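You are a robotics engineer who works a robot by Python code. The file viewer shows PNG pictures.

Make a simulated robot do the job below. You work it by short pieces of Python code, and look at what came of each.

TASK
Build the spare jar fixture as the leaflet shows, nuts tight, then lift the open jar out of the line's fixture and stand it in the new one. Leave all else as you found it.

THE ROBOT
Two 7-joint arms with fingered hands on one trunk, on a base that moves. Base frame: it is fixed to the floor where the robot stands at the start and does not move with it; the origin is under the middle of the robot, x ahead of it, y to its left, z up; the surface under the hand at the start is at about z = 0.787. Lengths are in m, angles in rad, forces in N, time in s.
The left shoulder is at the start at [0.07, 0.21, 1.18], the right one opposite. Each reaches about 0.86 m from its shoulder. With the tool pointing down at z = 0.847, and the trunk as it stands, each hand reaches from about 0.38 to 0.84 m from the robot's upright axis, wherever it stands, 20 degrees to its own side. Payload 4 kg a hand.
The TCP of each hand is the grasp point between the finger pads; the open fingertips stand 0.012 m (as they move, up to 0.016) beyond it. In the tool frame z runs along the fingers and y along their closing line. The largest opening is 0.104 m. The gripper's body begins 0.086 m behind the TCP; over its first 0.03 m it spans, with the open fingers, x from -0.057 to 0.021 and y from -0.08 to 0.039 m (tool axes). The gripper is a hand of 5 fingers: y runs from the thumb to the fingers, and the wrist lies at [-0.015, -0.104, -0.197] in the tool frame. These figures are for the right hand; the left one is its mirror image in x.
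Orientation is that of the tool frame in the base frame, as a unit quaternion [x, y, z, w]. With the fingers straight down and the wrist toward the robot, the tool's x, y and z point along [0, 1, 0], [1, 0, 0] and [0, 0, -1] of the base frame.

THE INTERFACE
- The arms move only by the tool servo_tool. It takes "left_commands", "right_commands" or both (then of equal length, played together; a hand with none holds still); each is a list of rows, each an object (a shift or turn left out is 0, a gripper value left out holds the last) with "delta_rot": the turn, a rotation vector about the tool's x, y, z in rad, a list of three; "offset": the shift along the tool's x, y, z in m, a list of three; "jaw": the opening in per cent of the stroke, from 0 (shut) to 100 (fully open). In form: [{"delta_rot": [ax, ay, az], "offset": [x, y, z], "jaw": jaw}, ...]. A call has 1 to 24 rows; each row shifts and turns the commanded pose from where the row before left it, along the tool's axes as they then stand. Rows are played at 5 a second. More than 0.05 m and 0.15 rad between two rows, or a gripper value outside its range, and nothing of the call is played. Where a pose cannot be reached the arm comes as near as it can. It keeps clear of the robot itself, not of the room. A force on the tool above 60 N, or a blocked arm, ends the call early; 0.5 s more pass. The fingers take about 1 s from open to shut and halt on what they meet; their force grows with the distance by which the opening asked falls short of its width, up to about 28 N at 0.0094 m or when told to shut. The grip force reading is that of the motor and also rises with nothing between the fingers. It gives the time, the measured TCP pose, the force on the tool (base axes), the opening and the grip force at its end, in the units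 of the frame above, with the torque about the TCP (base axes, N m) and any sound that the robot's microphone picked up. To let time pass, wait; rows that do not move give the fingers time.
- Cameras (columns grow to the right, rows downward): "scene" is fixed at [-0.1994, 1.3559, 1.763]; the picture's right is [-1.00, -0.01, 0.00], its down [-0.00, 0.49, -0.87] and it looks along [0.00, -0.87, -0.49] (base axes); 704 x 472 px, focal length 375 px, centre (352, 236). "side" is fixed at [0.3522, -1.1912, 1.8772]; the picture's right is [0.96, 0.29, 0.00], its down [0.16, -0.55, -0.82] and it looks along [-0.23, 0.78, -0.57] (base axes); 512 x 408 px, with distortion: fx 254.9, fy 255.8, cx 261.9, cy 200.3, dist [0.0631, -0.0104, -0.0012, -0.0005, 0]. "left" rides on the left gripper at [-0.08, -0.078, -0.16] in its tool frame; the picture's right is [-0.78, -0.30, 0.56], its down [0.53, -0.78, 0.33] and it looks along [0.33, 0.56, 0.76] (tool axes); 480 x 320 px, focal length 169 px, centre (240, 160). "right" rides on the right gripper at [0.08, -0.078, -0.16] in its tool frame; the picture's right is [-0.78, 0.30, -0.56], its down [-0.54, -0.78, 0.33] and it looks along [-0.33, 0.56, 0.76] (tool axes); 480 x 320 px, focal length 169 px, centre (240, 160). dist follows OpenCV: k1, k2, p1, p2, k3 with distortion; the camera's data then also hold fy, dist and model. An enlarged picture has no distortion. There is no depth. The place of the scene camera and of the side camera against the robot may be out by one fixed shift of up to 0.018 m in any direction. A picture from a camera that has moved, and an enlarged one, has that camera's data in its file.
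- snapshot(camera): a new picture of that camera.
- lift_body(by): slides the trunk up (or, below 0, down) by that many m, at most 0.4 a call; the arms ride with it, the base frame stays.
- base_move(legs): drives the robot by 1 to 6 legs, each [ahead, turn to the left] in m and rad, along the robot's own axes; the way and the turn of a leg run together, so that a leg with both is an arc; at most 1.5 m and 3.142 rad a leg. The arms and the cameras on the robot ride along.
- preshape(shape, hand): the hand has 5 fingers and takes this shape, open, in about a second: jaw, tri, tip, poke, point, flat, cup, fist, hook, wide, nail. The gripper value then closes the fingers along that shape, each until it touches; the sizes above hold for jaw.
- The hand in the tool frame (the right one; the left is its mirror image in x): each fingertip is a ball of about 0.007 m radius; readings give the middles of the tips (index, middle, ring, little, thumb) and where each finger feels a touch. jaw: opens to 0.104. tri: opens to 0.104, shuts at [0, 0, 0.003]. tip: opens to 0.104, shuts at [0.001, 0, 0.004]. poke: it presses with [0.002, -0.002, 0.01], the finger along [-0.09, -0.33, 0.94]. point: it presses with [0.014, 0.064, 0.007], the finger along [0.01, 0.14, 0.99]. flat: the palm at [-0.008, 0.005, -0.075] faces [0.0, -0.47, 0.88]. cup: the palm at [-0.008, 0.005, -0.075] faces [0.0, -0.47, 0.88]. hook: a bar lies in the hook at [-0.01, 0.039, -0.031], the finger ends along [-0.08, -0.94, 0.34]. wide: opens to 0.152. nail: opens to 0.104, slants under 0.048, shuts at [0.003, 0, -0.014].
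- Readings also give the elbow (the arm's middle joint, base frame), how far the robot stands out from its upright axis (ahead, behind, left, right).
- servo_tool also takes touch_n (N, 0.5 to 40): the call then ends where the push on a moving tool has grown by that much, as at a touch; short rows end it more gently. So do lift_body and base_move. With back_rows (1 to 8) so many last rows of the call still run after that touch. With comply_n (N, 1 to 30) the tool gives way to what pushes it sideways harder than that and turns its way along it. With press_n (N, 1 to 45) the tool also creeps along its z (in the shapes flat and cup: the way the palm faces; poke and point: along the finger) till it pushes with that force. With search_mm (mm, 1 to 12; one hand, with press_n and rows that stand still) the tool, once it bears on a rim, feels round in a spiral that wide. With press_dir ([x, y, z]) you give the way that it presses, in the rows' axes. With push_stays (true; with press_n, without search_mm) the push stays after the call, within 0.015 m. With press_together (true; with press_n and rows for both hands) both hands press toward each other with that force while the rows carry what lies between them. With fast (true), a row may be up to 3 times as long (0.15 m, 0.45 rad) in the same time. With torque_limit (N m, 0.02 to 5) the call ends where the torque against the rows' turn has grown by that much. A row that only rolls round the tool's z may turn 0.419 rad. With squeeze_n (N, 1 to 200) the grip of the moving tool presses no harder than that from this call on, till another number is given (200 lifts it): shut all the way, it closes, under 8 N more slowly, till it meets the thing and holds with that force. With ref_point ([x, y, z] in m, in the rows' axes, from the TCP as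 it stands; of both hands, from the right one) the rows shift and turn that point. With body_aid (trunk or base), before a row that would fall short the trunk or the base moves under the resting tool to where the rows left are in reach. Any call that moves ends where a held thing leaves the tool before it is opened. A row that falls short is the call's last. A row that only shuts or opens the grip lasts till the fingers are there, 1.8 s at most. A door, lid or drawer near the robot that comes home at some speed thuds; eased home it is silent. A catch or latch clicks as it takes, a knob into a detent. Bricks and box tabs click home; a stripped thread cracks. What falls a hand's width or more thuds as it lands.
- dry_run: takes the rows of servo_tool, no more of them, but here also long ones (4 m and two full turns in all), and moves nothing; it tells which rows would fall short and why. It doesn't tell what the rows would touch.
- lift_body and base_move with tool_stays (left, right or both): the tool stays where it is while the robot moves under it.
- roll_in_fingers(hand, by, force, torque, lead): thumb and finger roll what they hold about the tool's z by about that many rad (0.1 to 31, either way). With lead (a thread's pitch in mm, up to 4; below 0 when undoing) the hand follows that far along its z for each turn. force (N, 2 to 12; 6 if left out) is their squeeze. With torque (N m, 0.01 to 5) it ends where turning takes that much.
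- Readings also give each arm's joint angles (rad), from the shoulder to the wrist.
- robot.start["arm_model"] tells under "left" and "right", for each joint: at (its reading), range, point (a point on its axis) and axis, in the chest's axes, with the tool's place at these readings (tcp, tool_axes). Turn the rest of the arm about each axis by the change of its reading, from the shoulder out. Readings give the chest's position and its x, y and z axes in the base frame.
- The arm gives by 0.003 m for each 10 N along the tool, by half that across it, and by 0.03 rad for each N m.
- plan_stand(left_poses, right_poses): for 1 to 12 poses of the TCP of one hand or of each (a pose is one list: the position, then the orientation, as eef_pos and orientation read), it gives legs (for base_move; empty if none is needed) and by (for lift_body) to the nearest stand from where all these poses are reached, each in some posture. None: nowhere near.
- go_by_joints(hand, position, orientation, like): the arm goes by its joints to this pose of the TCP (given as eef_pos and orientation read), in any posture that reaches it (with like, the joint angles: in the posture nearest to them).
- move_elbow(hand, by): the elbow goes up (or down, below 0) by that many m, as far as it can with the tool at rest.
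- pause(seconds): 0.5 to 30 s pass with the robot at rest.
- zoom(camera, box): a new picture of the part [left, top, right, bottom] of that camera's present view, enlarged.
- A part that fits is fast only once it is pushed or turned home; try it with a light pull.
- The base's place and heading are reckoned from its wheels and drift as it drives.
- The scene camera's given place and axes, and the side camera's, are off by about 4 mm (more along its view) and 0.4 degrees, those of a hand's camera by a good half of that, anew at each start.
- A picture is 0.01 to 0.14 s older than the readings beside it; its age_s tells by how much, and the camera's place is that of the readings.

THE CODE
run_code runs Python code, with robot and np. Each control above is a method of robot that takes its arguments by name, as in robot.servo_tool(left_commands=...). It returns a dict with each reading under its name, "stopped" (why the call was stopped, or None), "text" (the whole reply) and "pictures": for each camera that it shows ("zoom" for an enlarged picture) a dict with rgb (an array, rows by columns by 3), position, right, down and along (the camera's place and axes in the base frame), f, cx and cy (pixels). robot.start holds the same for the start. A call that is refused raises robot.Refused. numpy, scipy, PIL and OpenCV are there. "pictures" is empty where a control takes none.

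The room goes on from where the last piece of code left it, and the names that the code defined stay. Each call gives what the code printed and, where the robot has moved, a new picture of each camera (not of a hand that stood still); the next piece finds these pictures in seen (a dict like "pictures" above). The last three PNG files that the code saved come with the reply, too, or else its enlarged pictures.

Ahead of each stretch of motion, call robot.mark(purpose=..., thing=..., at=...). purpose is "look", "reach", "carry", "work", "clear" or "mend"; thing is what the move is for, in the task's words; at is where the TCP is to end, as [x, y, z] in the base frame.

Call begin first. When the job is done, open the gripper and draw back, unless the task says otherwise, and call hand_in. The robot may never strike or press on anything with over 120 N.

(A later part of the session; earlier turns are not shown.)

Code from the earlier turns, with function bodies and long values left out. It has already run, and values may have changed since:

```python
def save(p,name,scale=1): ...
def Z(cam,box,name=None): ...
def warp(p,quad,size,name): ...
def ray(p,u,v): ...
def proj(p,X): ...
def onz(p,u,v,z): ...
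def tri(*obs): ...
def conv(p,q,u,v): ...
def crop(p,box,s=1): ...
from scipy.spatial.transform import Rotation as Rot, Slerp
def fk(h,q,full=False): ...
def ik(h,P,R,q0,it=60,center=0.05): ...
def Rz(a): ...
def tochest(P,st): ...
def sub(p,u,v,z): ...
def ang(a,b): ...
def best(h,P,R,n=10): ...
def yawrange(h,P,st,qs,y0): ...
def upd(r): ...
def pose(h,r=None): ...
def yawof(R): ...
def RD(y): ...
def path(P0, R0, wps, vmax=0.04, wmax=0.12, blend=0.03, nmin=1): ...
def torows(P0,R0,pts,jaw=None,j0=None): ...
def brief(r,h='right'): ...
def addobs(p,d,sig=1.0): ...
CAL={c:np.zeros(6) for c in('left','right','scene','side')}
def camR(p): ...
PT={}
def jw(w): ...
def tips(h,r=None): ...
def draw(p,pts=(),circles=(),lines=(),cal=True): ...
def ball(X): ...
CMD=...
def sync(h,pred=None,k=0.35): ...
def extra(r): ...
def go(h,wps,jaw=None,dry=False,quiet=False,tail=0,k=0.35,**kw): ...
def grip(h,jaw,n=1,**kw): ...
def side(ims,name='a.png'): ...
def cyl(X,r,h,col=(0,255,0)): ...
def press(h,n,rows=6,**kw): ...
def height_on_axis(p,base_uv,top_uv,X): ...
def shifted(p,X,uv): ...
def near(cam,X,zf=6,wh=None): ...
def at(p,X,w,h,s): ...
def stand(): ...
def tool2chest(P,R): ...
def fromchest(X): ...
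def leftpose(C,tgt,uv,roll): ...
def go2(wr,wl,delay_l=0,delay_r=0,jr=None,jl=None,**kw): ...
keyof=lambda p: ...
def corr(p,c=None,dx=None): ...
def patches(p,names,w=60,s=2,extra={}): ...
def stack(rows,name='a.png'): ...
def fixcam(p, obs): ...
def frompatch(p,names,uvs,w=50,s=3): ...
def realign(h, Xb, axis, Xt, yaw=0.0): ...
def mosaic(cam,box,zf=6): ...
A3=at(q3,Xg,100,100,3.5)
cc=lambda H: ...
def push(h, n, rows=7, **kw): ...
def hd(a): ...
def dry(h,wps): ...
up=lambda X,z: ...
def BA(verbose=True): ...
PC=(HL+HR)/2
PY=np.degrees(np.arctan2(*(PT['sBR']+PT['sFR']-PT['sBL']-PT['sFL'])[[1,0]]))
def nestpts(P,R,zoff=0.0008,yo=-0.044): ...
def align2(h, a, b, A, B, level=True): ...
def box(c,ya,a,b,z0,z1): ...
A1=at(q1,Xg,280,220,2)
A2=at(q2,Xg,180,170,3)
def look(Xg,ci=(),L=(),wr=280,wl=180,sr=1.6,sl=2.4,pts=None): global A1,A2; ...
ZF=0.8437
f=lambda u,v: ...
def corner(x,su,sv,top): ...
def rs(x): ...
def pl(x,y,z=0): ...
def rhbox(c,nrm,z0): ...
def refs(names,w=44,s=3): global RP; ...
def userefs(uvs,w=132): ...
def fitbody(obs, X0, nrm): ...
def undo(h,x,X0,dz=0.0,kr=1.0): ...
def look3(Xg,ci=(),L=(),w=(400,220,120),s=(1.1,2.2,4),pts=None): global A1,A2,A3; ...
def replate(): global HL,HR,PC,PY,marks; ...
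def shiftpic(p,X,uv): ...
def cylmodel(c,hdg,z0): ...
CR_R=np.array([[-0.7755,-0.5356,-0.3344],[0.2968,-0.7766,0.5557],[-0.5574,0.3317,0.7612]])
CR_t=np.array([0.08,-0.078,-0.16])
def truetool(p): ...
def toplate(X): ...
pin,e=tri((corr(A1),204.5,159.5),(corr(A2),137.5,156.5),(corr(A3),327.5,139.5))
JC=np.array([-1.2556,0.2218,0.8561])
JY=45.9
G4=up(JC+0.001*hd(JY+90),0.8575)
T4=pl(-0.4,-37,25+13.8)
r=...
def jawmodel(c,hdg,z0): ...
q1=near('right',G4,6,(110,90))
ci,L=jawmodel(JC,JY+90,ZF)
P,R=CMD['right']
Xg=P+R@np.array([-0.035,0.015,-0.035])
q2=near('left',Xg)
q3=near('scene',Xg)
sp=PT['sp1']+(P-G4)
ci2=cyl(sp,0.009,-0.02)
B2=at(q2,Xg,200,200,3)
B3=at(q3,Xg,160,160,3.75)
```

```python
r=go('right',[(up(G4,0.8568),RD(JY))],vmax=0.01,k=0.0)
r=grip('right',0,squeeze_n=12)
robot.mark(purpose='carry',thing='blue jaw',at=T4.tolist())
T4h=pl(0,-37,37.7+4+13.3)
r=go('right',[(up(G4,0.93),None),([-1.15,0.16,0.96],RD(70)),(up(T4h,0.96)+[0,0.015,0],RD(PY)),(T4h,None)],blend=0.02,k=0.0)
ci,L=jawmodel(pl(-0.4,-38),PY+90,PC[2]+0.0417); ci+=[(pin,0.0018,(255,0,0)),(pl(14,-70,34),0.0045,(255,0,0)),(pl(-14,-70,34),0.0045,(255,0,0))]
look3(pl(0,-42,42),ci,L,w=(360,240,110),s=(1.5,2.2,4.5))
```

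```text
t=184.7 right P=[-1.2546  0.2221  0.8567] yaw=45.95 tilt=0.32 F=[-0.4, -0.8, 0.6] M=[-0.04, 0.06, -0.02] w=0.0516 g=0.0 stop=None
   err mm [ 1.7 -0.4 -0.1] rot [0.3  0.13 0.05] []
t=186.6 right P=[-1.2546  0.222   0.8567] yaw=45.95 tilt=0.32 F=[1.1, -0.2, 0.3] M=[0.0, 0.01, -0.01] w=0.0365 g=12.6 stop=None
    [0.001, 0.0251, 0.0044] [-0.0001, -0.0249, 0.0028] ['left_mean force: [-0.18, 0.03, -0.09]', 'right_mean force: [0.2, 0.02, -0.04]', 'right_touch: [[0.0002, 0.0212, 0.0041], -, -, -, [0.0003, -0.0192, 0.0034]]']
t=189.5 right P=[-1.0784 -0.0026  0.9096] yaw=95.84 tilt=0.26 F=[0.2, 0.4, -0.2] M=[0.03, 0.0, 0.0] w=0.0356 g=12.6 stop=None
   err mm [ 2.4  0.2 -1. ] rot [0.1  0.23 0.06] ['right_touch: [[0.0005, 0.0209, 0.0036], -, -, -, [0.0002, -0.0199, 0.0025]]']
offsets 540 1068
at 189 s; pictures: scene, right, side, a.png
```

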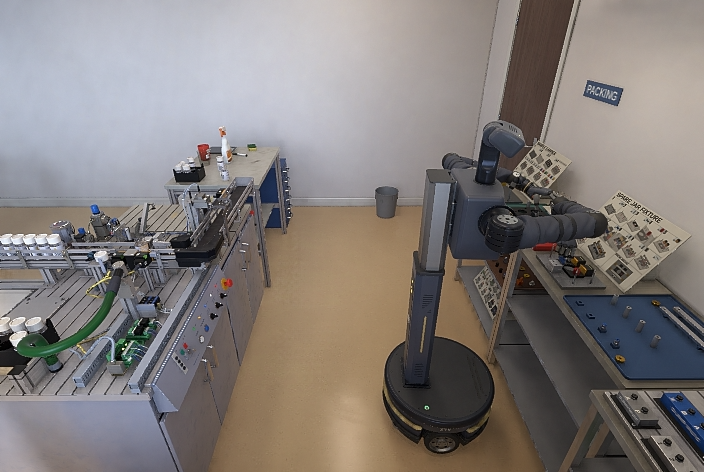

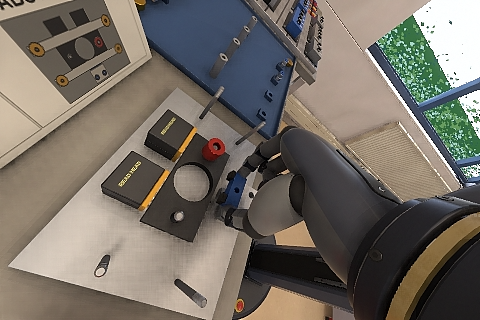

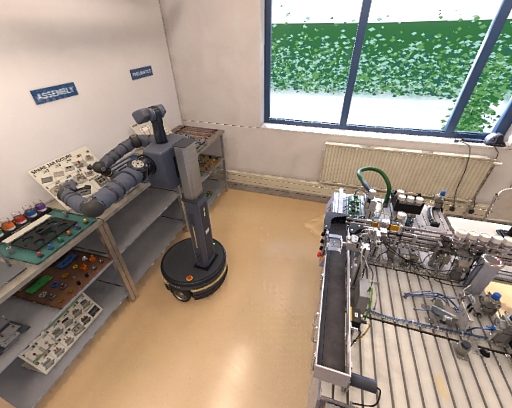

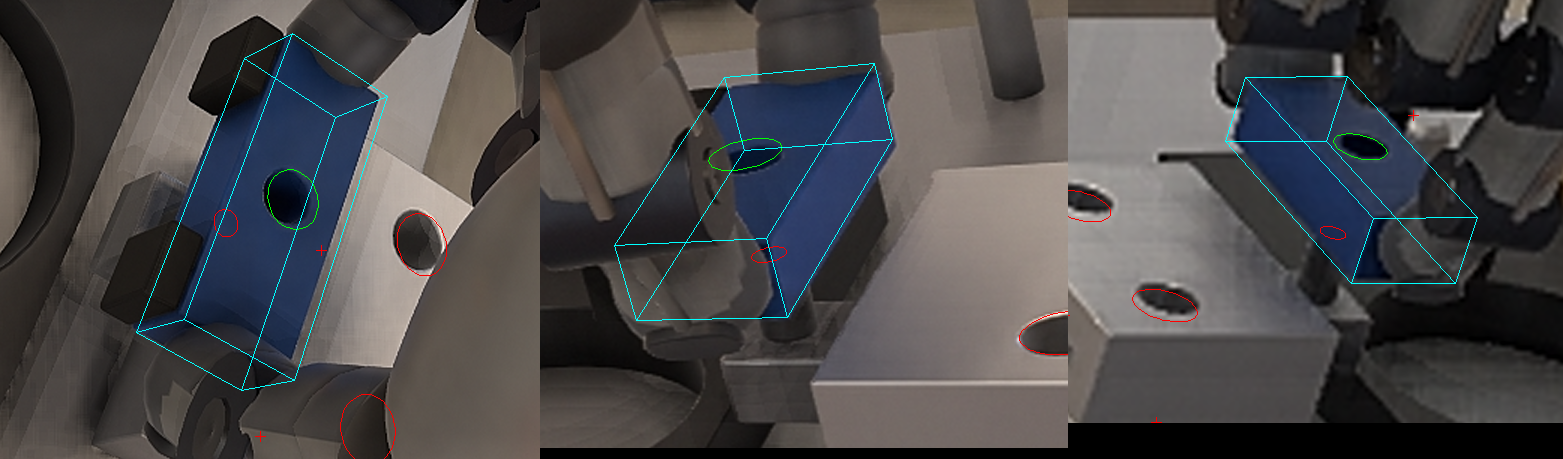

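```python
Pn,Rn=CMD['right']
robot.mark(purpose='work',thing='blue jaw',at=T4.tolist())
r=go('right',[(Pn+[0,0,-0.021],None)],vmax=0.003,touch_n=5,blend=0)
print('dz',pose('right')[0][2]-Pn[2])
ci,L=jawmodel(pl(-0.4,-38),PY+90,PC[2]+0.025)
look3(pl(0,-42,30),ci,L,w=(360,240,110),s=(1.2,1.9,4))
```

```text
t=191.9 right P=[-1.0801 -0.0027  0.8927] yaw=95.73 tilt=0.26 F=[-0.1, 0.7, 2.0] M=[-0.01, 0.0, -0.01] w=0.0355 g=11.9 stop=stopped in row 9 (right hand): the force on the tool changed by as much as was asked; the commanded pose now lies on the row's line, as far along as the tool got
   err mm [0.7 0.1 3.1] rot [ 0.1   0.23 -0.06] ['right_touch: [[-0.0016, 0.0201, 0.0039], -, -, -, [-0.0008, -0.0187, 0.0028]]', "stopped in row 9 (right hand): the force on the tool changed by as much as was asked; the commanded pose now lies on the row's line, as far along as the tool got"]
dz -0.017892617047595594
offsets 432 888
at 192 s; pictures: scene, right, side, a.png
```

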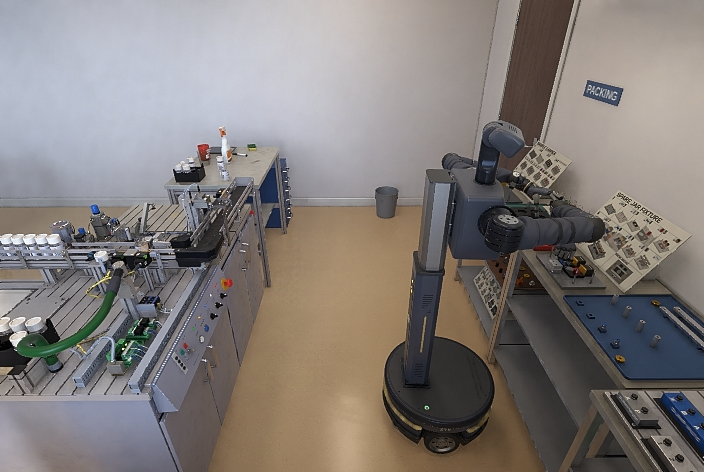

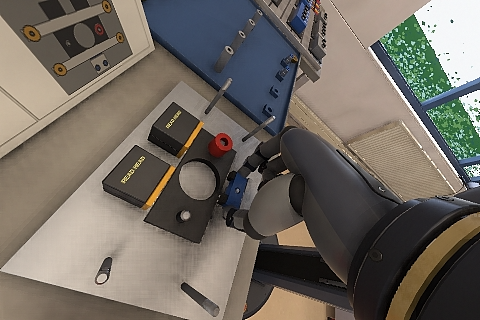

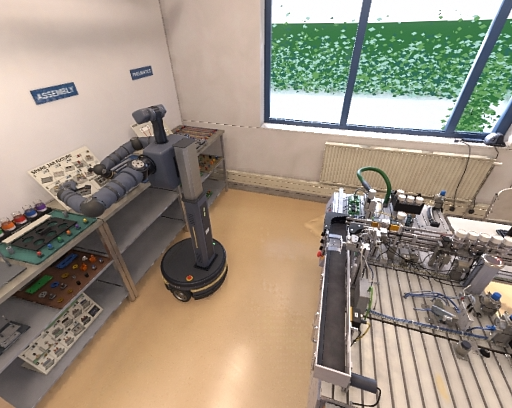

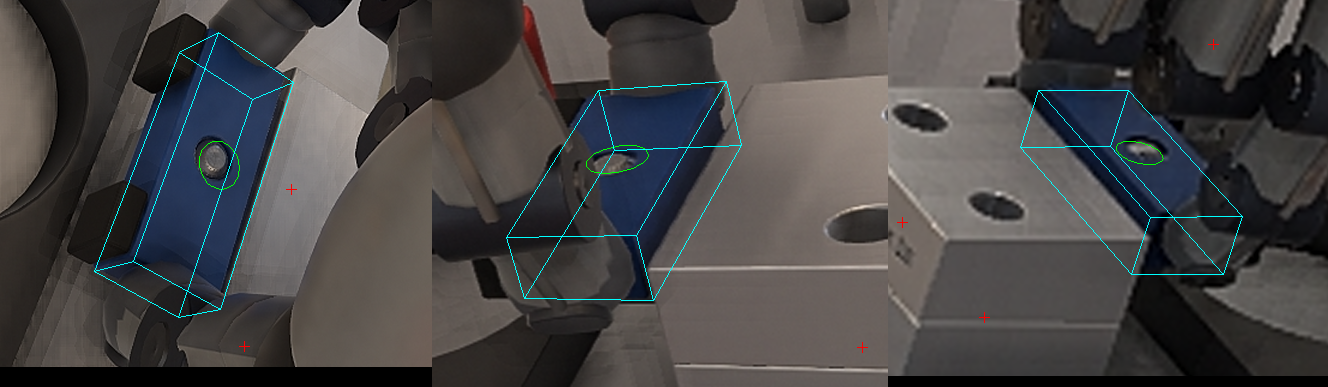

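```python
CMD['right']=(up(Pn,0.8927),Rn); Prel=Pn.copy()
robot.mark(purpose='clear',thing='blue jaw',at=up(Prel,0.95).tolist())
r=go('right',[(up(Prel,0.8935),None)],jaw=jw(0.052),tail=1,quiet=True,k=0)
F1=PT['fit1'].copy(); G5=up(F1,0.8725)
robot.mark(purpose='reach',thing='first fitting',at=G5.tolist())
r=go('right',[(up(Prel,0.935),None)],quiet=True,k=0) if False else None
P0,R0=CMD['right']; pts=path(P0,R0,[(up(Prel,0.955),None),([-1.08,0.17,0.955],RD(135)),(up(G5,0.935)+[0,-0.01,0],RD(170)),(up(G5,0.897),None)],blend=0.02)
rows=torows(P0,R0,pts); rows[4]['jaw']=jw(0.028)
r=upd(robot.servo_tool(right_commands=rows)); sync('right',pts[-1],0.25); brief(r); print(pose('right')[0]-pts[-1][0],extra(r))
q1=near('right',G5); q2=near('left',pl(0,-42,30)); q3=near('left',F1)
ci,L=jawmodel(pl(-0.4,-38),PY+90,PC[2]+0.025)
side([draw(at(q1,F1-[0,0,0.01],240,200,2.4),[F1],[(F1,0.006),(F1-[0,0,0.0225],0.006)]),draw(at(q2,pl(0,-42,30),240,200,2.4),[],ci,L),draw(at(q3,F1-[0,0,0.012],100,100,4.8),[F1,F1-[0,0,0.01],F1-[0,0,0.02]])])
```

```text
t=197.1 right P=[-1.0877  0.351   0.8976] yaw=170.02 tilt=0.23 F=[0.3, -0.7, 0.3] M=[0.01, 0.0, 0.01] w=0.0261 g=0.1 stop=None
[ 0.0009 -0.0013  0.0006] []
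at 197 s; pictures: scene, right, side, a.png
```

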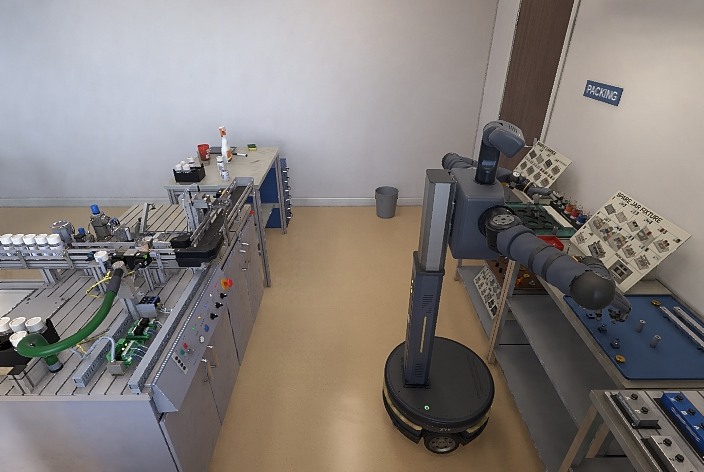

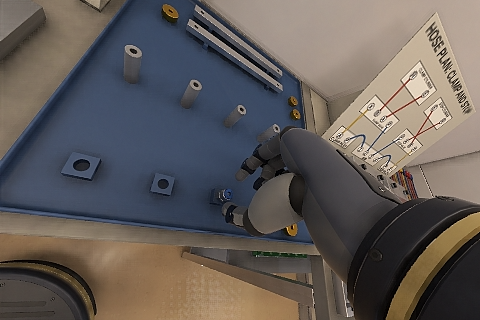

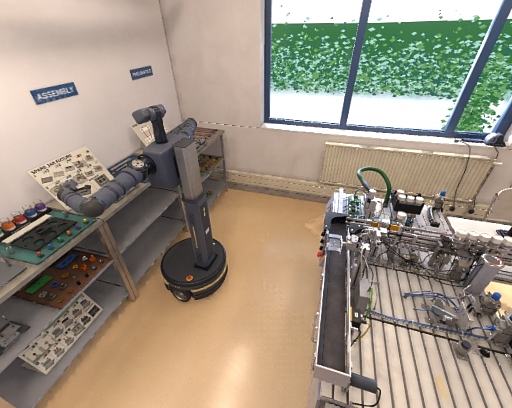

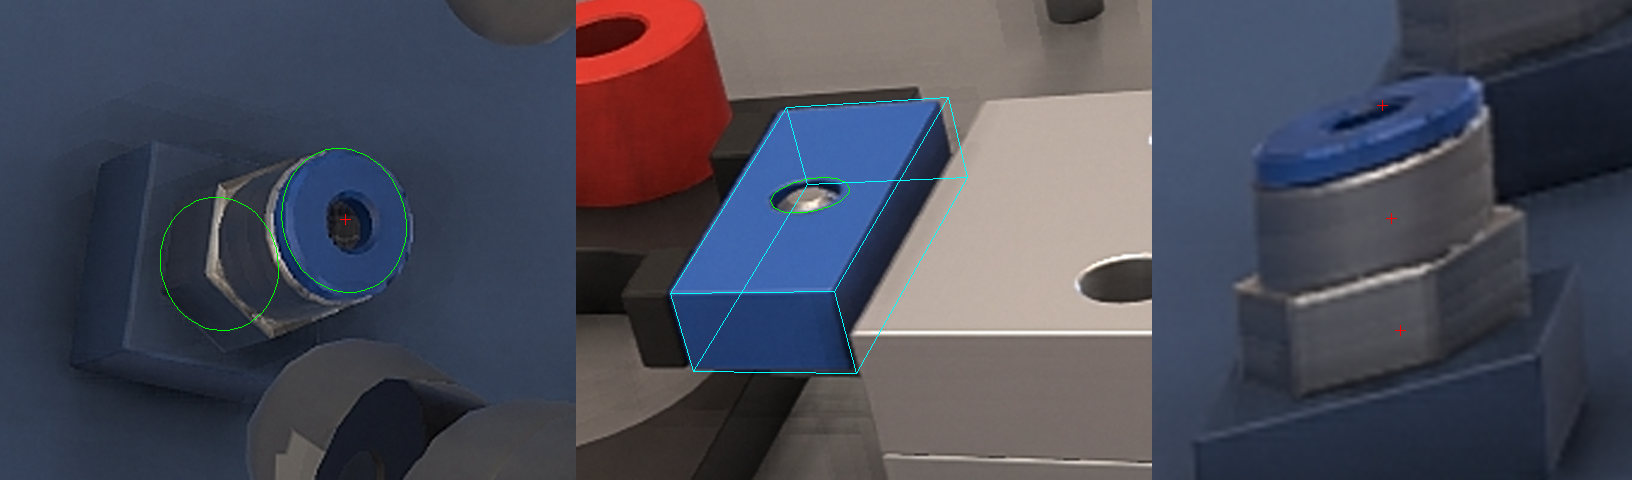

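```python
def intool(p,u,v,zt):
    c=CAL['right']; o=CR_t+CR_R@c[:3]; Rc=CR_R@Rot.from_rotvec(c[3:]).as_matrix()
    d=Rc@np.array([(u+.5-p['cx'])/p['f'],(v+.5-p['cy'])/p['f'],1]); return o+d*(zt-o[2])/d[2]
def over(p,u,v,zw,zg,off=(0,0)):
    # commanded pose that puts the seen point (at height zw) on the pinch axis, TCP at height zg
    P,R=CMD['right']; t=intool(p,u,v,P[2]-zw); X=P+R@(t-[off[0],off[1],0]); print('in tool mm',np.round(t*1000,1)); return up(X,zg)
C=at(q1,F1-[0,0,0.01],240,200,2.4)
G5=over(C,352,225,F1[2],0.8715)
r=go('right',[(up(G5,0.892),None),(G5,None)],vmax=0.01,k=0.0,blend=0.004)
r=grip('right',0,squeeze_n=12)
PL=pl(-14.3,-69.8,34); PR=pl(13.8,-69.8,34)
T5=up(PL,PL[2]+0.004+(0.8715-0.8437))
robot.mark(purpose='carry',thing='first fitting',at=up(T5,0.908).tolist())
r=go('right',[(up(G5,0.93),None),([-1.05,0.17,0.965],RD(178)),(up(T5,0.955)+[0,0.015,0],RD(PY+90)),(T5,None)],blend=0.02,k=0.0)
def fitmodel(X): return [(X,0.004),(X+[0,0,0.01],0.004),(X+[0,0,0.0325],0.006),(X+[0,0,0.0325],0.002)]
ci=fitmodel(PL+[0,0,0.004])+[(PL,0.0045,(255,0,0)),(PR,0.0045,(255,0,0))]
look3(PL+[0,0,0.018],ci,[],w=(280,200,90),s=(1.9,2.6,5.5))
```

```text
in tool mm [-2.1  0.6 20.9]
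t=198.5 right P=[-1.0878  0.3549  0.8716] yaw=169.86 tilt=0.23 F=[-0.1, 0.3, -0.3] M=[0.02, 0.01, -0.01] w=0.0261 g=0.1 stop=None
   err mm [0.8 0.7 0.1] rot [-0.13 -0.11 -0.14] []
t=200.0 right P=[-1.0885  0.3539  0.8713] yaw=169.86 tilt=0.16 F=[-2.0, 0.8, 1.0] M=[0.05, 0.04, -0.03] w=0.0074 g=12.1 stop=None
    [0.0005, 0.0082, 0.0036] [0.0, -0.0132, 0.0021] ['left_mean force: [0.02, 0.38, 0.02]', 'right_mean force: [-0.98, 0.14, 0.4]', 'right_touch: [[-0.0002, 0.0055, 0.0064], -, -, -, [0.0001, -0.0079, 0.0029]]']
t=203.2 right P=[-1.0479 -0.014   0.9197] yaw=185.68 tilt=0.00 F=[-0.2, 1.1, -0.4] M=[-0.03, 0.01, 0.0] w=0.0066 g=5.2 stop=None
   err mm [-1.2 -0.3 -1.7] rot [ 0.    0.   -0.11] ['right_touch: [[0.0011, 0.0058, 0.0051], -, -, -, [-0.0001, -0.008, 0.0046]]']
offsets 532 1052
at 203 s; pictures: scene, right, side, a.png
```

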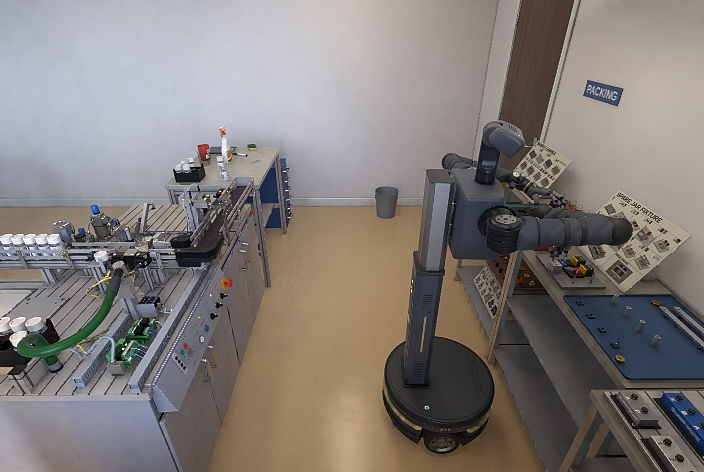

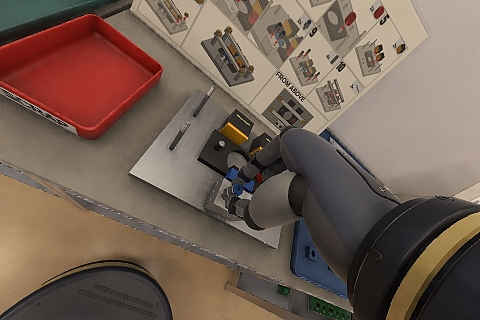

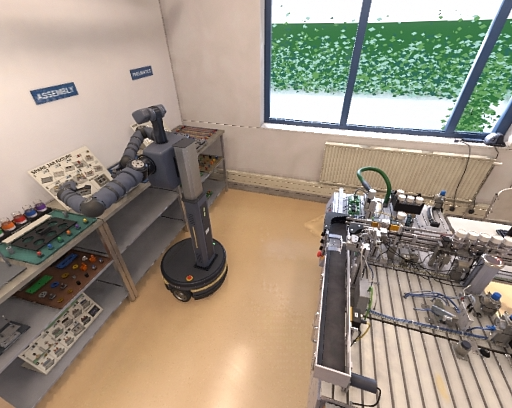

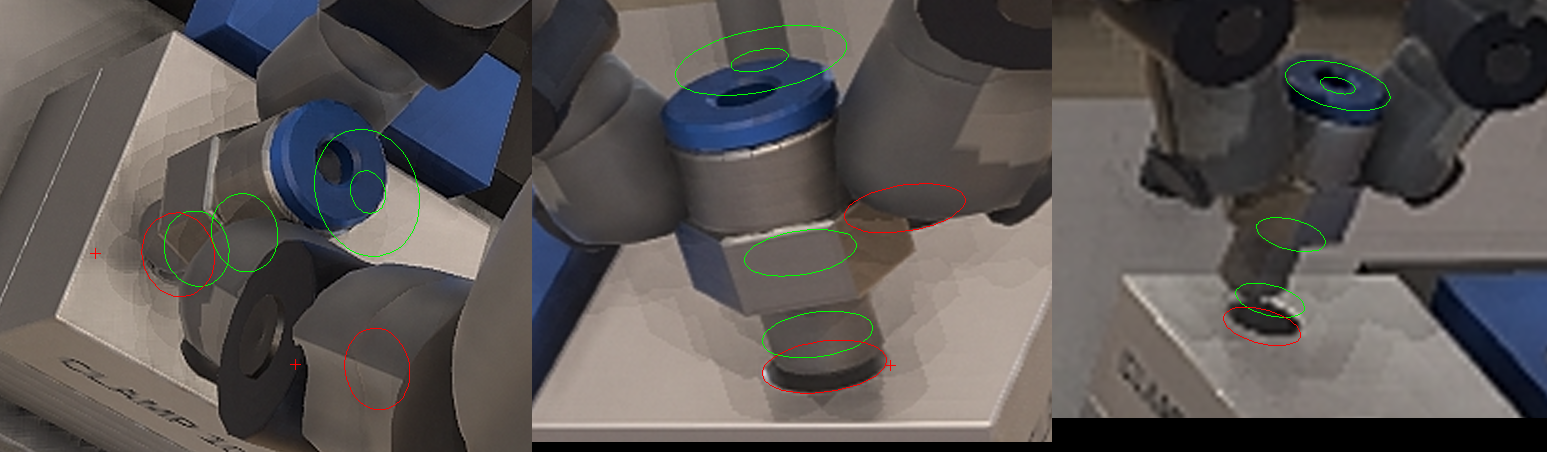

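```python
B1=shiftpic(A1,pl(-24.3,-48,34),(176,30)); B2=shiftpic(A2,PL,(293,366)); B3=shiftpic(A3,PL,(210,319))
print(proj(corr(A1),pl(-24.3,-48,34)),proj(corr(A1),pl(-24.3,-84,34)),proj(corr(A3),pl(-24.3,-84,34)))
t_,e1=tri((corr(B1),336.5,163.5),(corr(B2),217.5,92.5),(corr(B3),280.5,81.5)); b_,e2=tri((corr(B2),292.5,350.5),(corr(B3),204.5,281.5))
print(toplate(t_)-toplate(PL),e1,toplate(b_)-toplate(PL),e2)
```

```text
[175.0634  40.9897] [ 53.0157 334.3114] [ 64.174  284.6318]
[-2.6  0.8 34.5] [0.0002811970136459502, 0.00033874540615050147, 0.00029326300128293756] [-2.6 -0.8  4. ] [0.0002718878442726322, 0.00027188784427231575]
at 203 s; pictures: none, as the robot has not moved
```

```python
Pn,Rn=realign('right',b_,t_-b_,PL+[0,0,0.0035])
r=go('right',[(Pn,Rn)],nmin=3,k=0.0)
ci=[(PL+[0,0,0.0035],0.004),(PL+[0,0,0.034],0.006),(PL+[0,0,0.034],0.002),(PL,0.0045,(255,0,0))]
look3(PL+[0,0,0.018],ci,[],w=(280,200,90),s=(1.5,2.2,4.5))
```

```text
t=204.3 right P=[-1.0472 -0.0112  0.9188] yaw=185.68 tilt=3.25 F=[-0.1, 0.2, 0.5] M=[-0.02, -0.03, -0.01] w=0.007 g=5.2 stop=None
   err mm [-0.9 -0.2 -2.1] rot [ 0.07  0.2  -0.12] ['right_touch: [[0.0011, 0.005, 0.0045], -, -, -, [0.0018, -0.0082, 0.0044]]']
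offsets 420 860
at 204 s; pictures: scene, right, side, a.png
```

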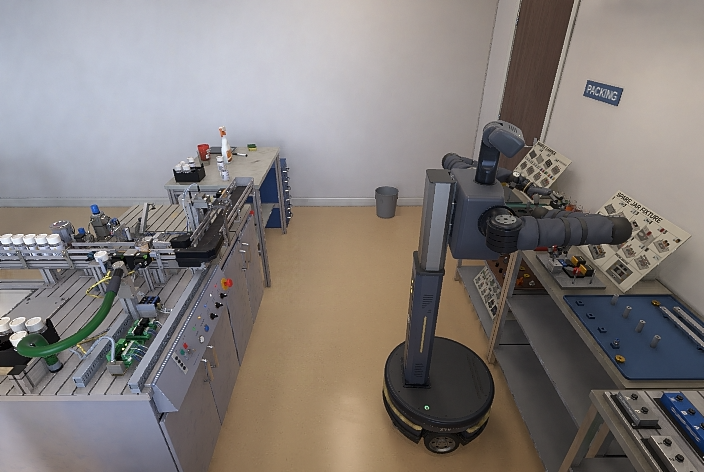

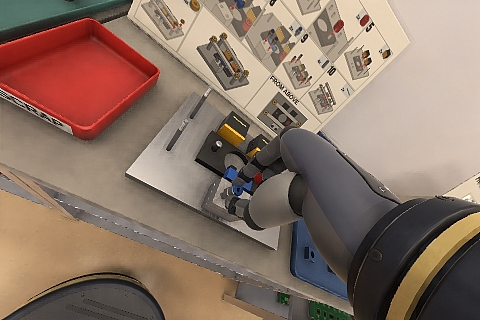

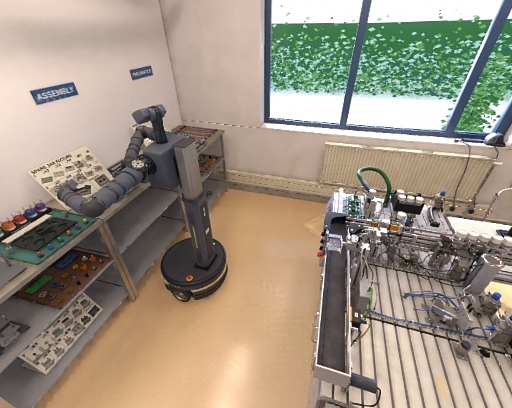

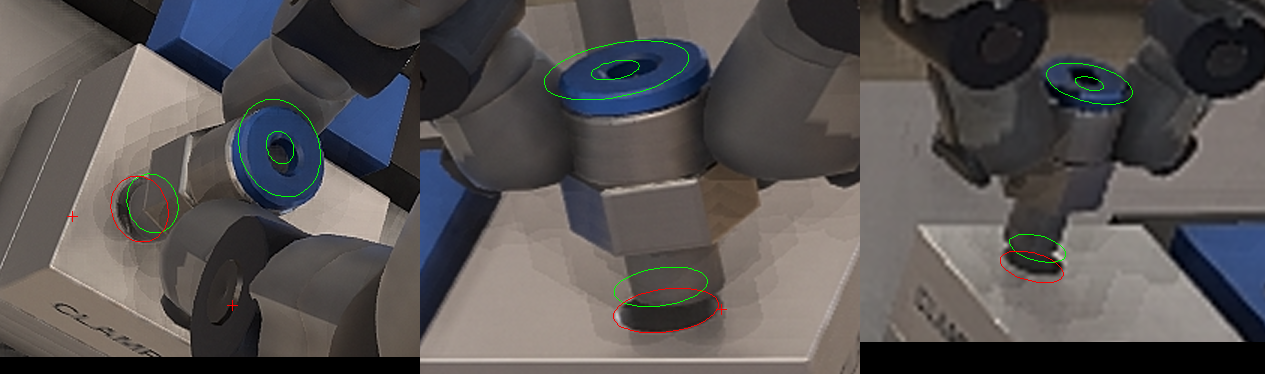

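```python
B1=shiftpic(A1,pl(-24.3,-48,34),(137,43)); B2=shiftpic(A2,PL,(247,312)); B3=shiftpic(A3,PL,(173,261))
print(proj(corr(A1),pl(-24.3,-48,34)),proj(corr(A3),pl(-24.3,-84,34)),proj(corr(B3),pl(-24.3,-84,34)))
t_,e1=tri((corr(B1),282.5,155.5),(corr(B2),214.5,68.5),(corr(B3),227.5,78.5)); b_,e2=tri((corr(B2),254.5,283.5),(corr(B3),173.5,238.5))
print(toplate(t_)-toplate(PL),e1,toplate(b_)-toplate(PL),e2)
side([crop(A2,[170,220,330,350],3),crop(A3,[110,190,240,300],3.5)])
```

```text
[134.2951  42.4431] [ 52.506  232.8805] [ 53.759  226.9668]
[ 0.3 -1.  34.1] [0.0002403373960379625, 0.0004068285562950223, 0.0003243873104367224] [ 0.  -1.1  4.3] [7.643442273457027e-05, 7.64344227346474e-05]
at 204 s; pictures: a.png
```

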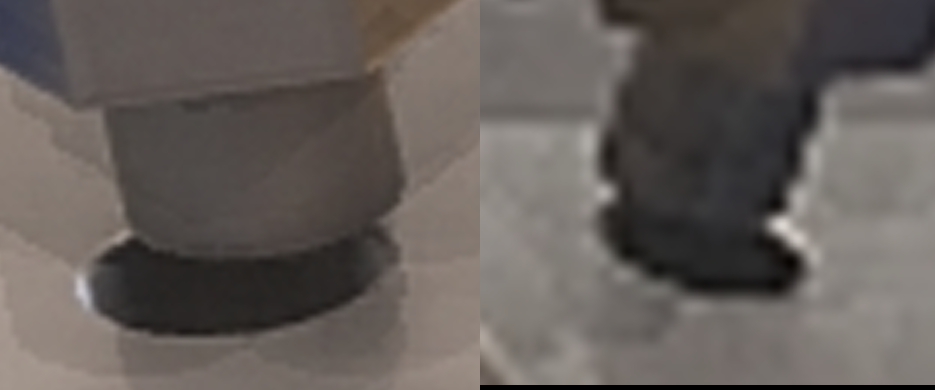

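```python
P,R=CMD['right']; Pn=P+0.0011*hd(PY+90)-0.0001*hd(PY); Rn=R
robot.mark(purpose='work',thing='first fitting',at=up(Pn,0.908).tolist())
r=go('right',[(Pn+[0,0,-0.0005],None),(Pn+[0,0,-0.017],None)],vmax=0.002,touch_n=3.5,blend=0)
print('dz',pose('right')[0][2]-Pn[2])
ci=[(PL+[0,0,0.0215],0.006),(PL,0.0045,(255,0,0))]
look3(PL+[0,0,0.012],ci,[],w=(280,200,90),s=(1.3,2,4))
```

```text
t=206.0 right P=[-1.0486 -0.0117  0.9132] yaw=185.68 tilt=3.25 F=[0.7, 0.2, 0.2] M=[-0.02, 0.01, -0.02] w=0.0072 g=8.8 stop=stopped in row 6 (right hand): the force on the tool changed by as much as was asked; the commanded pose now lies on the row's line, as far along as the tool got
   err mm [-1.2 -0.5  9.3] rot [ 0.07  0.2  -0.12] ['right_touch: [[0.0012, 0.0045, 0.0051], -, -, -, [0.0006, -0.0077, 0.0028]]', "stopped in row 6 (right hand): the force on the tool changed by as much as was asked; the commanded pose now lies on the row's line, as far along as the tool got"]
dz -0.007667183722191551
offsets 364 764
at 206 s; pictures: scene, right, side, a.png
```

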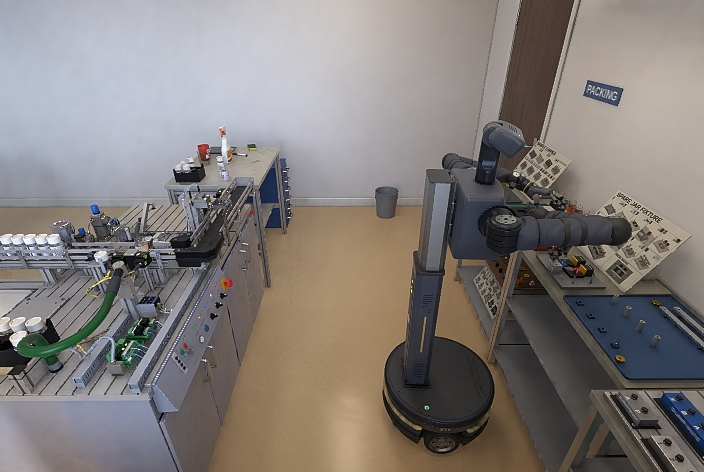

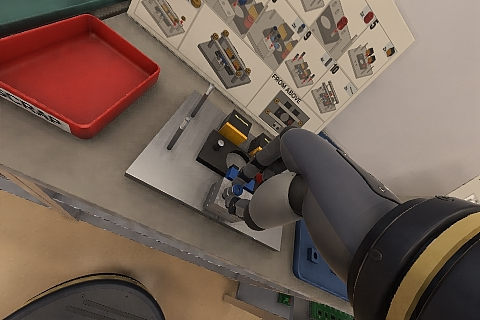

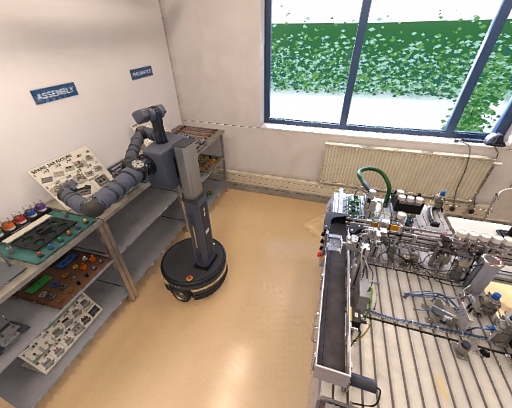

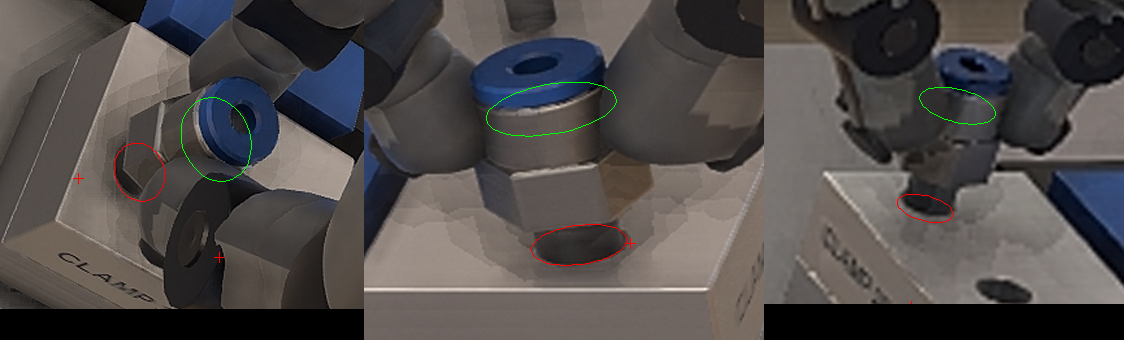

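```python
def shove(h,dz,lim,v=0.0025):
    P,R=CMD[h]; r=go(h,[(P+[0,0,-dz],None)],vmax=v,touch_n=lim,blend=0,k=0)
    if not r['stopped']: CMD[h]=(P+[0,0,-dz],R)
    else: CMD[h]=(up(P,pose(h)[0][2]-0.00056*max(0,r[h+'_ft_force'][2])),R)
    return r
CMD['right']=(up(Pn,0.9140),Rn)
r=shove('right',0.016,22)
look3(PL+[0,0,0.012],ci,[],w=(280,200,90),s=(1.3,2,4))
```

```text
t=208.1 right P=[-1.0489 -0.0122  0.905 ] yaw=185.67 tilt=3.65 F=[0.6, 1.5, 12.0] M=[0.0, -0.04, -0.02] w=0.0096 g=12.3 stop=None
   err mm [-1.5 -1.   7. ] rot [-0.03  0.6  -0.11] ['right_touch: [[0.0017, 0.005, 0.0048], -, -, -, [0.0, -0.0085, 0.0042]]', 'heard: snap']
offsets 364 764
at 208 s; pictures: scene, right, side, a.png
```

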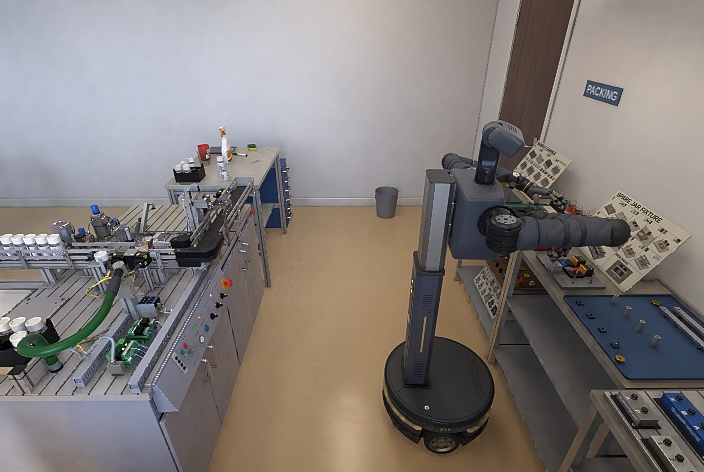

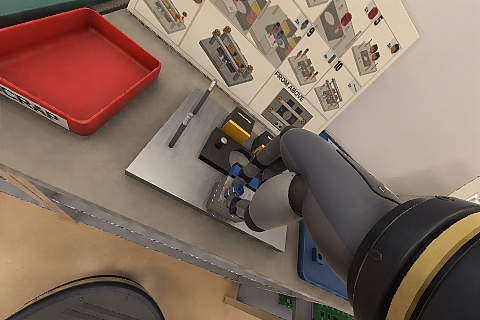

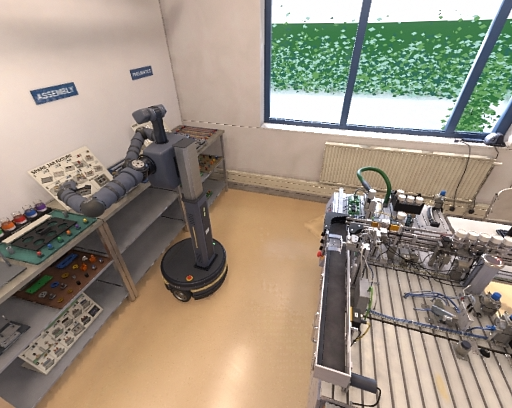

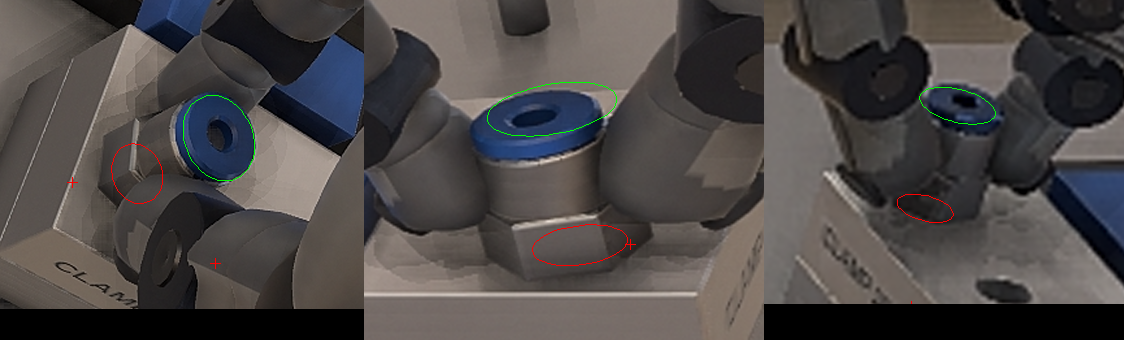

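```python
def travel(wps,jaw=None,jrow=0,k=0.25,**pk):
    P0,R0=CMD['right']; pts=path(P0,R0,wps,**{'blend':0.02,**pk}); rows=torows(P0,R0,pts)
    if jaw is not None: rows[min(jrow,len(rows)-1)]['jaw']=jaw
    for i in range(0,len(rows),24):
        r=upd(robot.servo_tool(right_commands=rows[i:i+24]))
        if r['stopped']: break
    sync('right',pts[-1],k); brief(r); print('   err',np.round((pose('right')[0]-pts[-1][0])*1000,1),extra(r)); return r
robot.mark(purpose='clear',thing='first fitting',at=up(Pn,0.95).tolist())
r=go('right',[(up(Pn,0.9065),None)],jaw=jw(0.028),tail=1,quiet=True,k=0)
F2=PT['fit2'].copy(); G5=up(F2,0.8715)
robot.mark(purpose='reach',thing='second fitting',at=G5.tolist())
r=travel([(up(Pn,0.955),None),([-1.05,0.2,0.955],RD(172)),(up(G5,0.935)+[0,-0.01,0],RD(160)),(up(G5,0.897),None)])
q1=near('right',G5); q2=near('left',PL+[0,0,0.012]); C=at(q1,F2-[0,0,0.01],240,200,2.4)
side([draw(C,[F2],[(F2,0.006)]),draw(at(q2,PL+[0,0,0.012],200,170,2.8),[],ci+[(PR,0.0045,(255,0,0))])])
```

```text
t=212.5 right P=[-1.0954  0.423   0.8976] yaw=160.05 tilt=0.16 F=[-0.1, 0.1, 0.1] M=[-0.01, 0.01, 0.01] w=0.0272 g=0.0 stop=None
   err [ 0.4 -0.3  0.6] []
at 212 s; pictures: scene, right, side, a.png
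```

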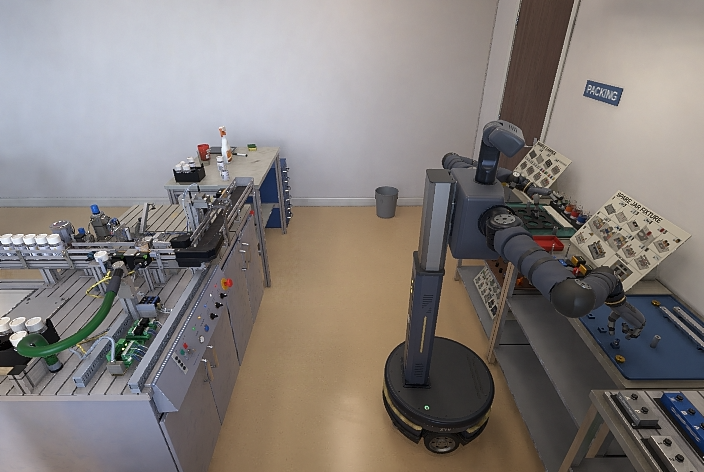

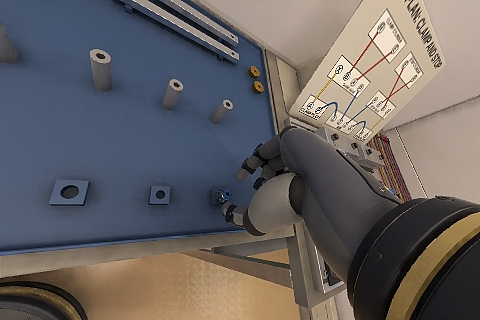

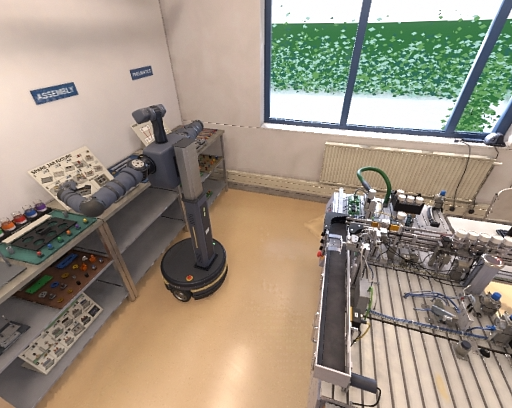

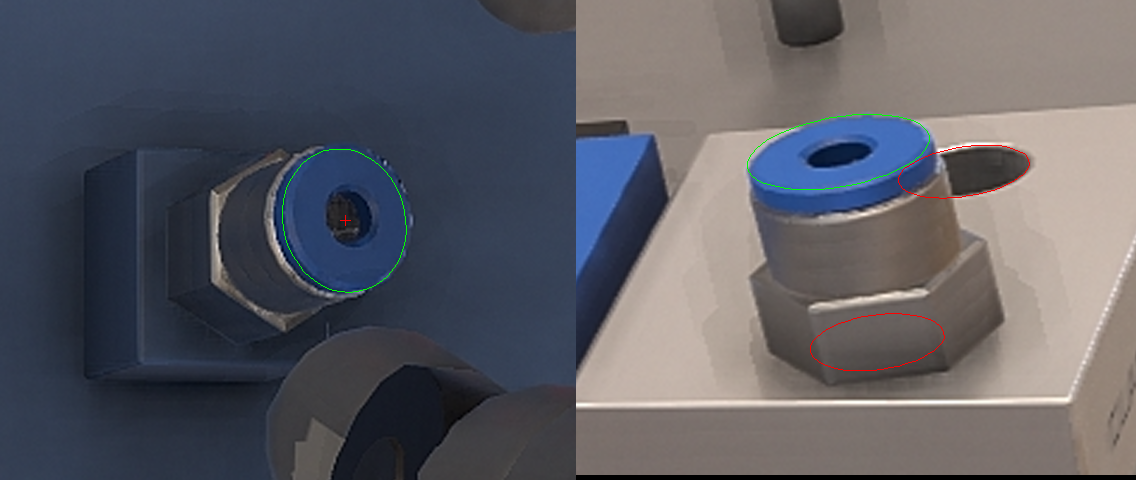

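```python
G5=over(C,352,215,F2[2],0.873,off=(-0.0008,0.0003))
r=go('right',[(up(G5,0.892),None),(G5,None)],vmax=0.01,k=0.0,blend=0.004)
r=grip('right',0,squeeze_n=10)
T5=up(PR+0.001*hd(PY),PR[2]+0.005+(0.873-0.8447))
robot.mark(purpose='carry',thing='second fitting',at=up(T5,0.908).tolist())
r=go('right',[(up(G5,0.93),None),([-1.05,0.2,0.965],RD(175)),(up(T5,0.96)+[0,0.015,0],RD(PY+90)),(T5,None)],blend=0.02,k=0.0)
ci=[(PR+[0,0,0.005],0.004),(PR+[0,0,0.035],0.006),(PR+[0,0,0.035],0.002),(PR,0.0045,(255,0,0)),(PL+[0,0,0.0215],0.002,(255,0,0))]
look3(PR+[0,0,0.018],ci,[],w=(340,200,90),s=(1.6,2.6,5.5))
```

```text
in tool mm [-0.4 -0.2 20.8]
t=213.7 right P=[-1.0965  0.4237  0.8743] yaw=160.05 tilt=0.26 F=[-0.1, -0.4, 0.1] M=[0.03, -0.03, 0.03] w=0.0272 g=0.0 stop=None
   err mm [-1.1  1.   1.3] rot [ 0.19 -0.11  0.04] []
t=215.2 right P=[-1.0966  0.4235  0.8738] yaw=160.05 tilt=0.26 F=[-0.3, -0.6, 0.1] M=[-0.02, -0.02, -0.01] w=0.0075 g=9.8 stop=None
    [0.0001, 0.0096, 0.0045] [-0.0005, -0.0119, 0.0033] ['left_mean force: [-0.16, 0.05, 0.01]', 'right_mean force: [-0.06, 0.04, 0.2]', 'right_touch: [[-0.0005, 0.0059, 0.0044], -, -, -, [-0.0002, -0.0068, 0.0027]]']
t=218.7 right P=[-1.0523  0.0163  0.9234] yaw=185.84 tilt=0.11 F=[-0.5, 0.1, -0.5] M=[0.0, 0.04, -0.01] w=0.0074 g=9.7 stop=None
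   err mm [-2.6  1.1  0.5] rot [ 0.09 -0.08  0.05] ['right_touch: [[-0.0007, 0.0067, 0.0038], -, -, -, [-0.0005, -0.0059, 0.0026]]']
offsets 544 1064
at 219 s; pictures: scene, right, side, a.png
```

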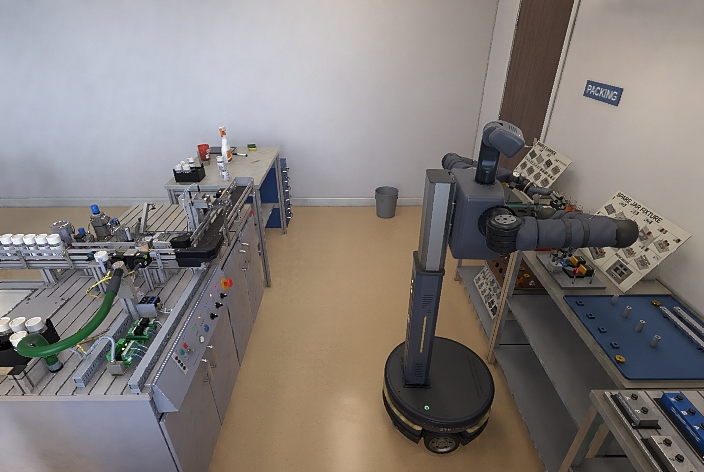

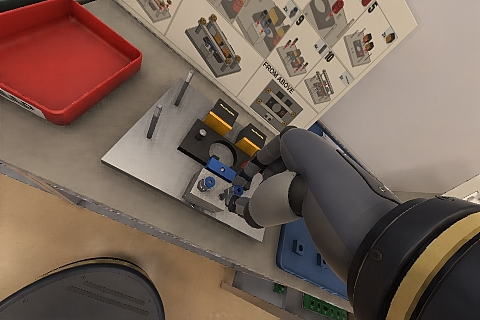

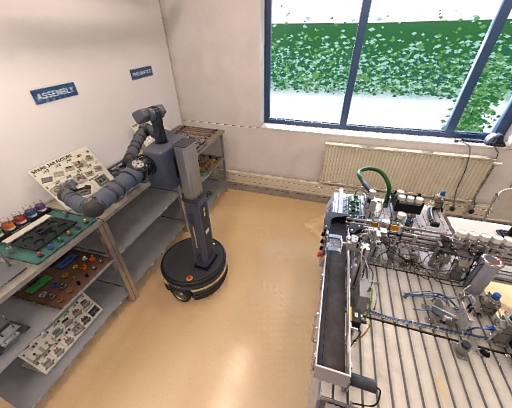

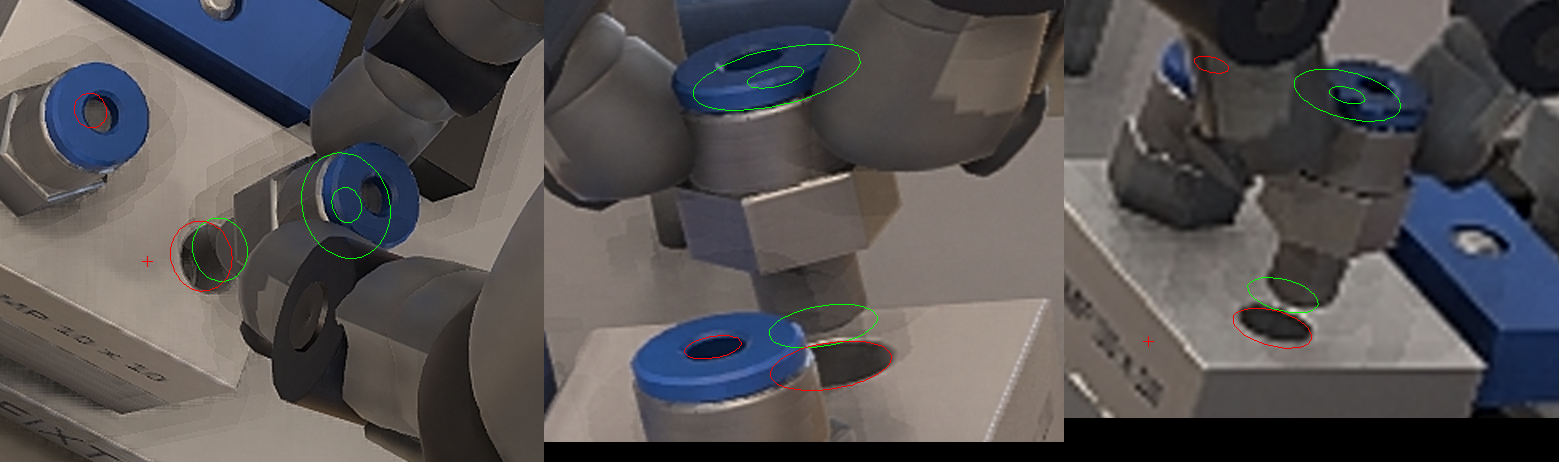

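```python
B1=shiftpic(A1,PR,(210,257)); B2=shiftpic(A2,PL+[0,0,0.0215],(171,347)); B3=shiftpic(A3,PR,(211,326))
t_,e1=tri((corr(B1),374.5,195.5),(corr(B2),207.5,62.5),(corr(B3),310.5,86.5)); b_,e2=tri((corr(B2),268.5,306.5),(corr(B3),242.5,286.5))
print(toplate(t_)-toplate(PR),e1,toplate(b_)-toplate(PR),e2)
Pn,Rn=realign('right',b_,(t_-b_)*[0.7,0.7,1],PR+[0,0,0.004])
robot.mark(purpose='work',thing='second fitting',at=up(Pn,0.908).tolist())
r=go('right',[(Pn,Rn)],nmin=3,k=0.0)
ci=[(PR+[0,0,0.004],0.004),(PR+[0,0,0.034],0.006),(PR+[0,0,0.034],0.002),(PR,0.0045,(255,0,0)),(PL+[0,0,0.0215],0.002,(255,0,0))]
look3(PR+[0,0,0.018],ci,[],w=(300,200,90),s=(1.3,2.2,4.5))
```

```text
[ 1.1  1.9 36.6] [0.00025760509911338053, 9.99396223846662e-05, 0.0002601637664546068] [1.4 1.3 6.8] [0.0002720011697909238, 0.00027200116979099936]
t=219.4 right P=[-1.049   0.0147  0.9221] yaw=185.83 tilt=1.09 F=[1.0, -0.4, 0.1] M=[0.0, -0.03, -0.05] w=0.0074 g=10.5 stop=None
   err mm [-1.1  0.5  2.1] rot [-0.04  0.08  0.05] ['right_touch: [[0.0002, 0.0073, 0.0033], -, -, -, [0.0001, -0.0057, 0.0027]]']
offsets 390 830
at 219 s; pictures: scene, side, a.png
```

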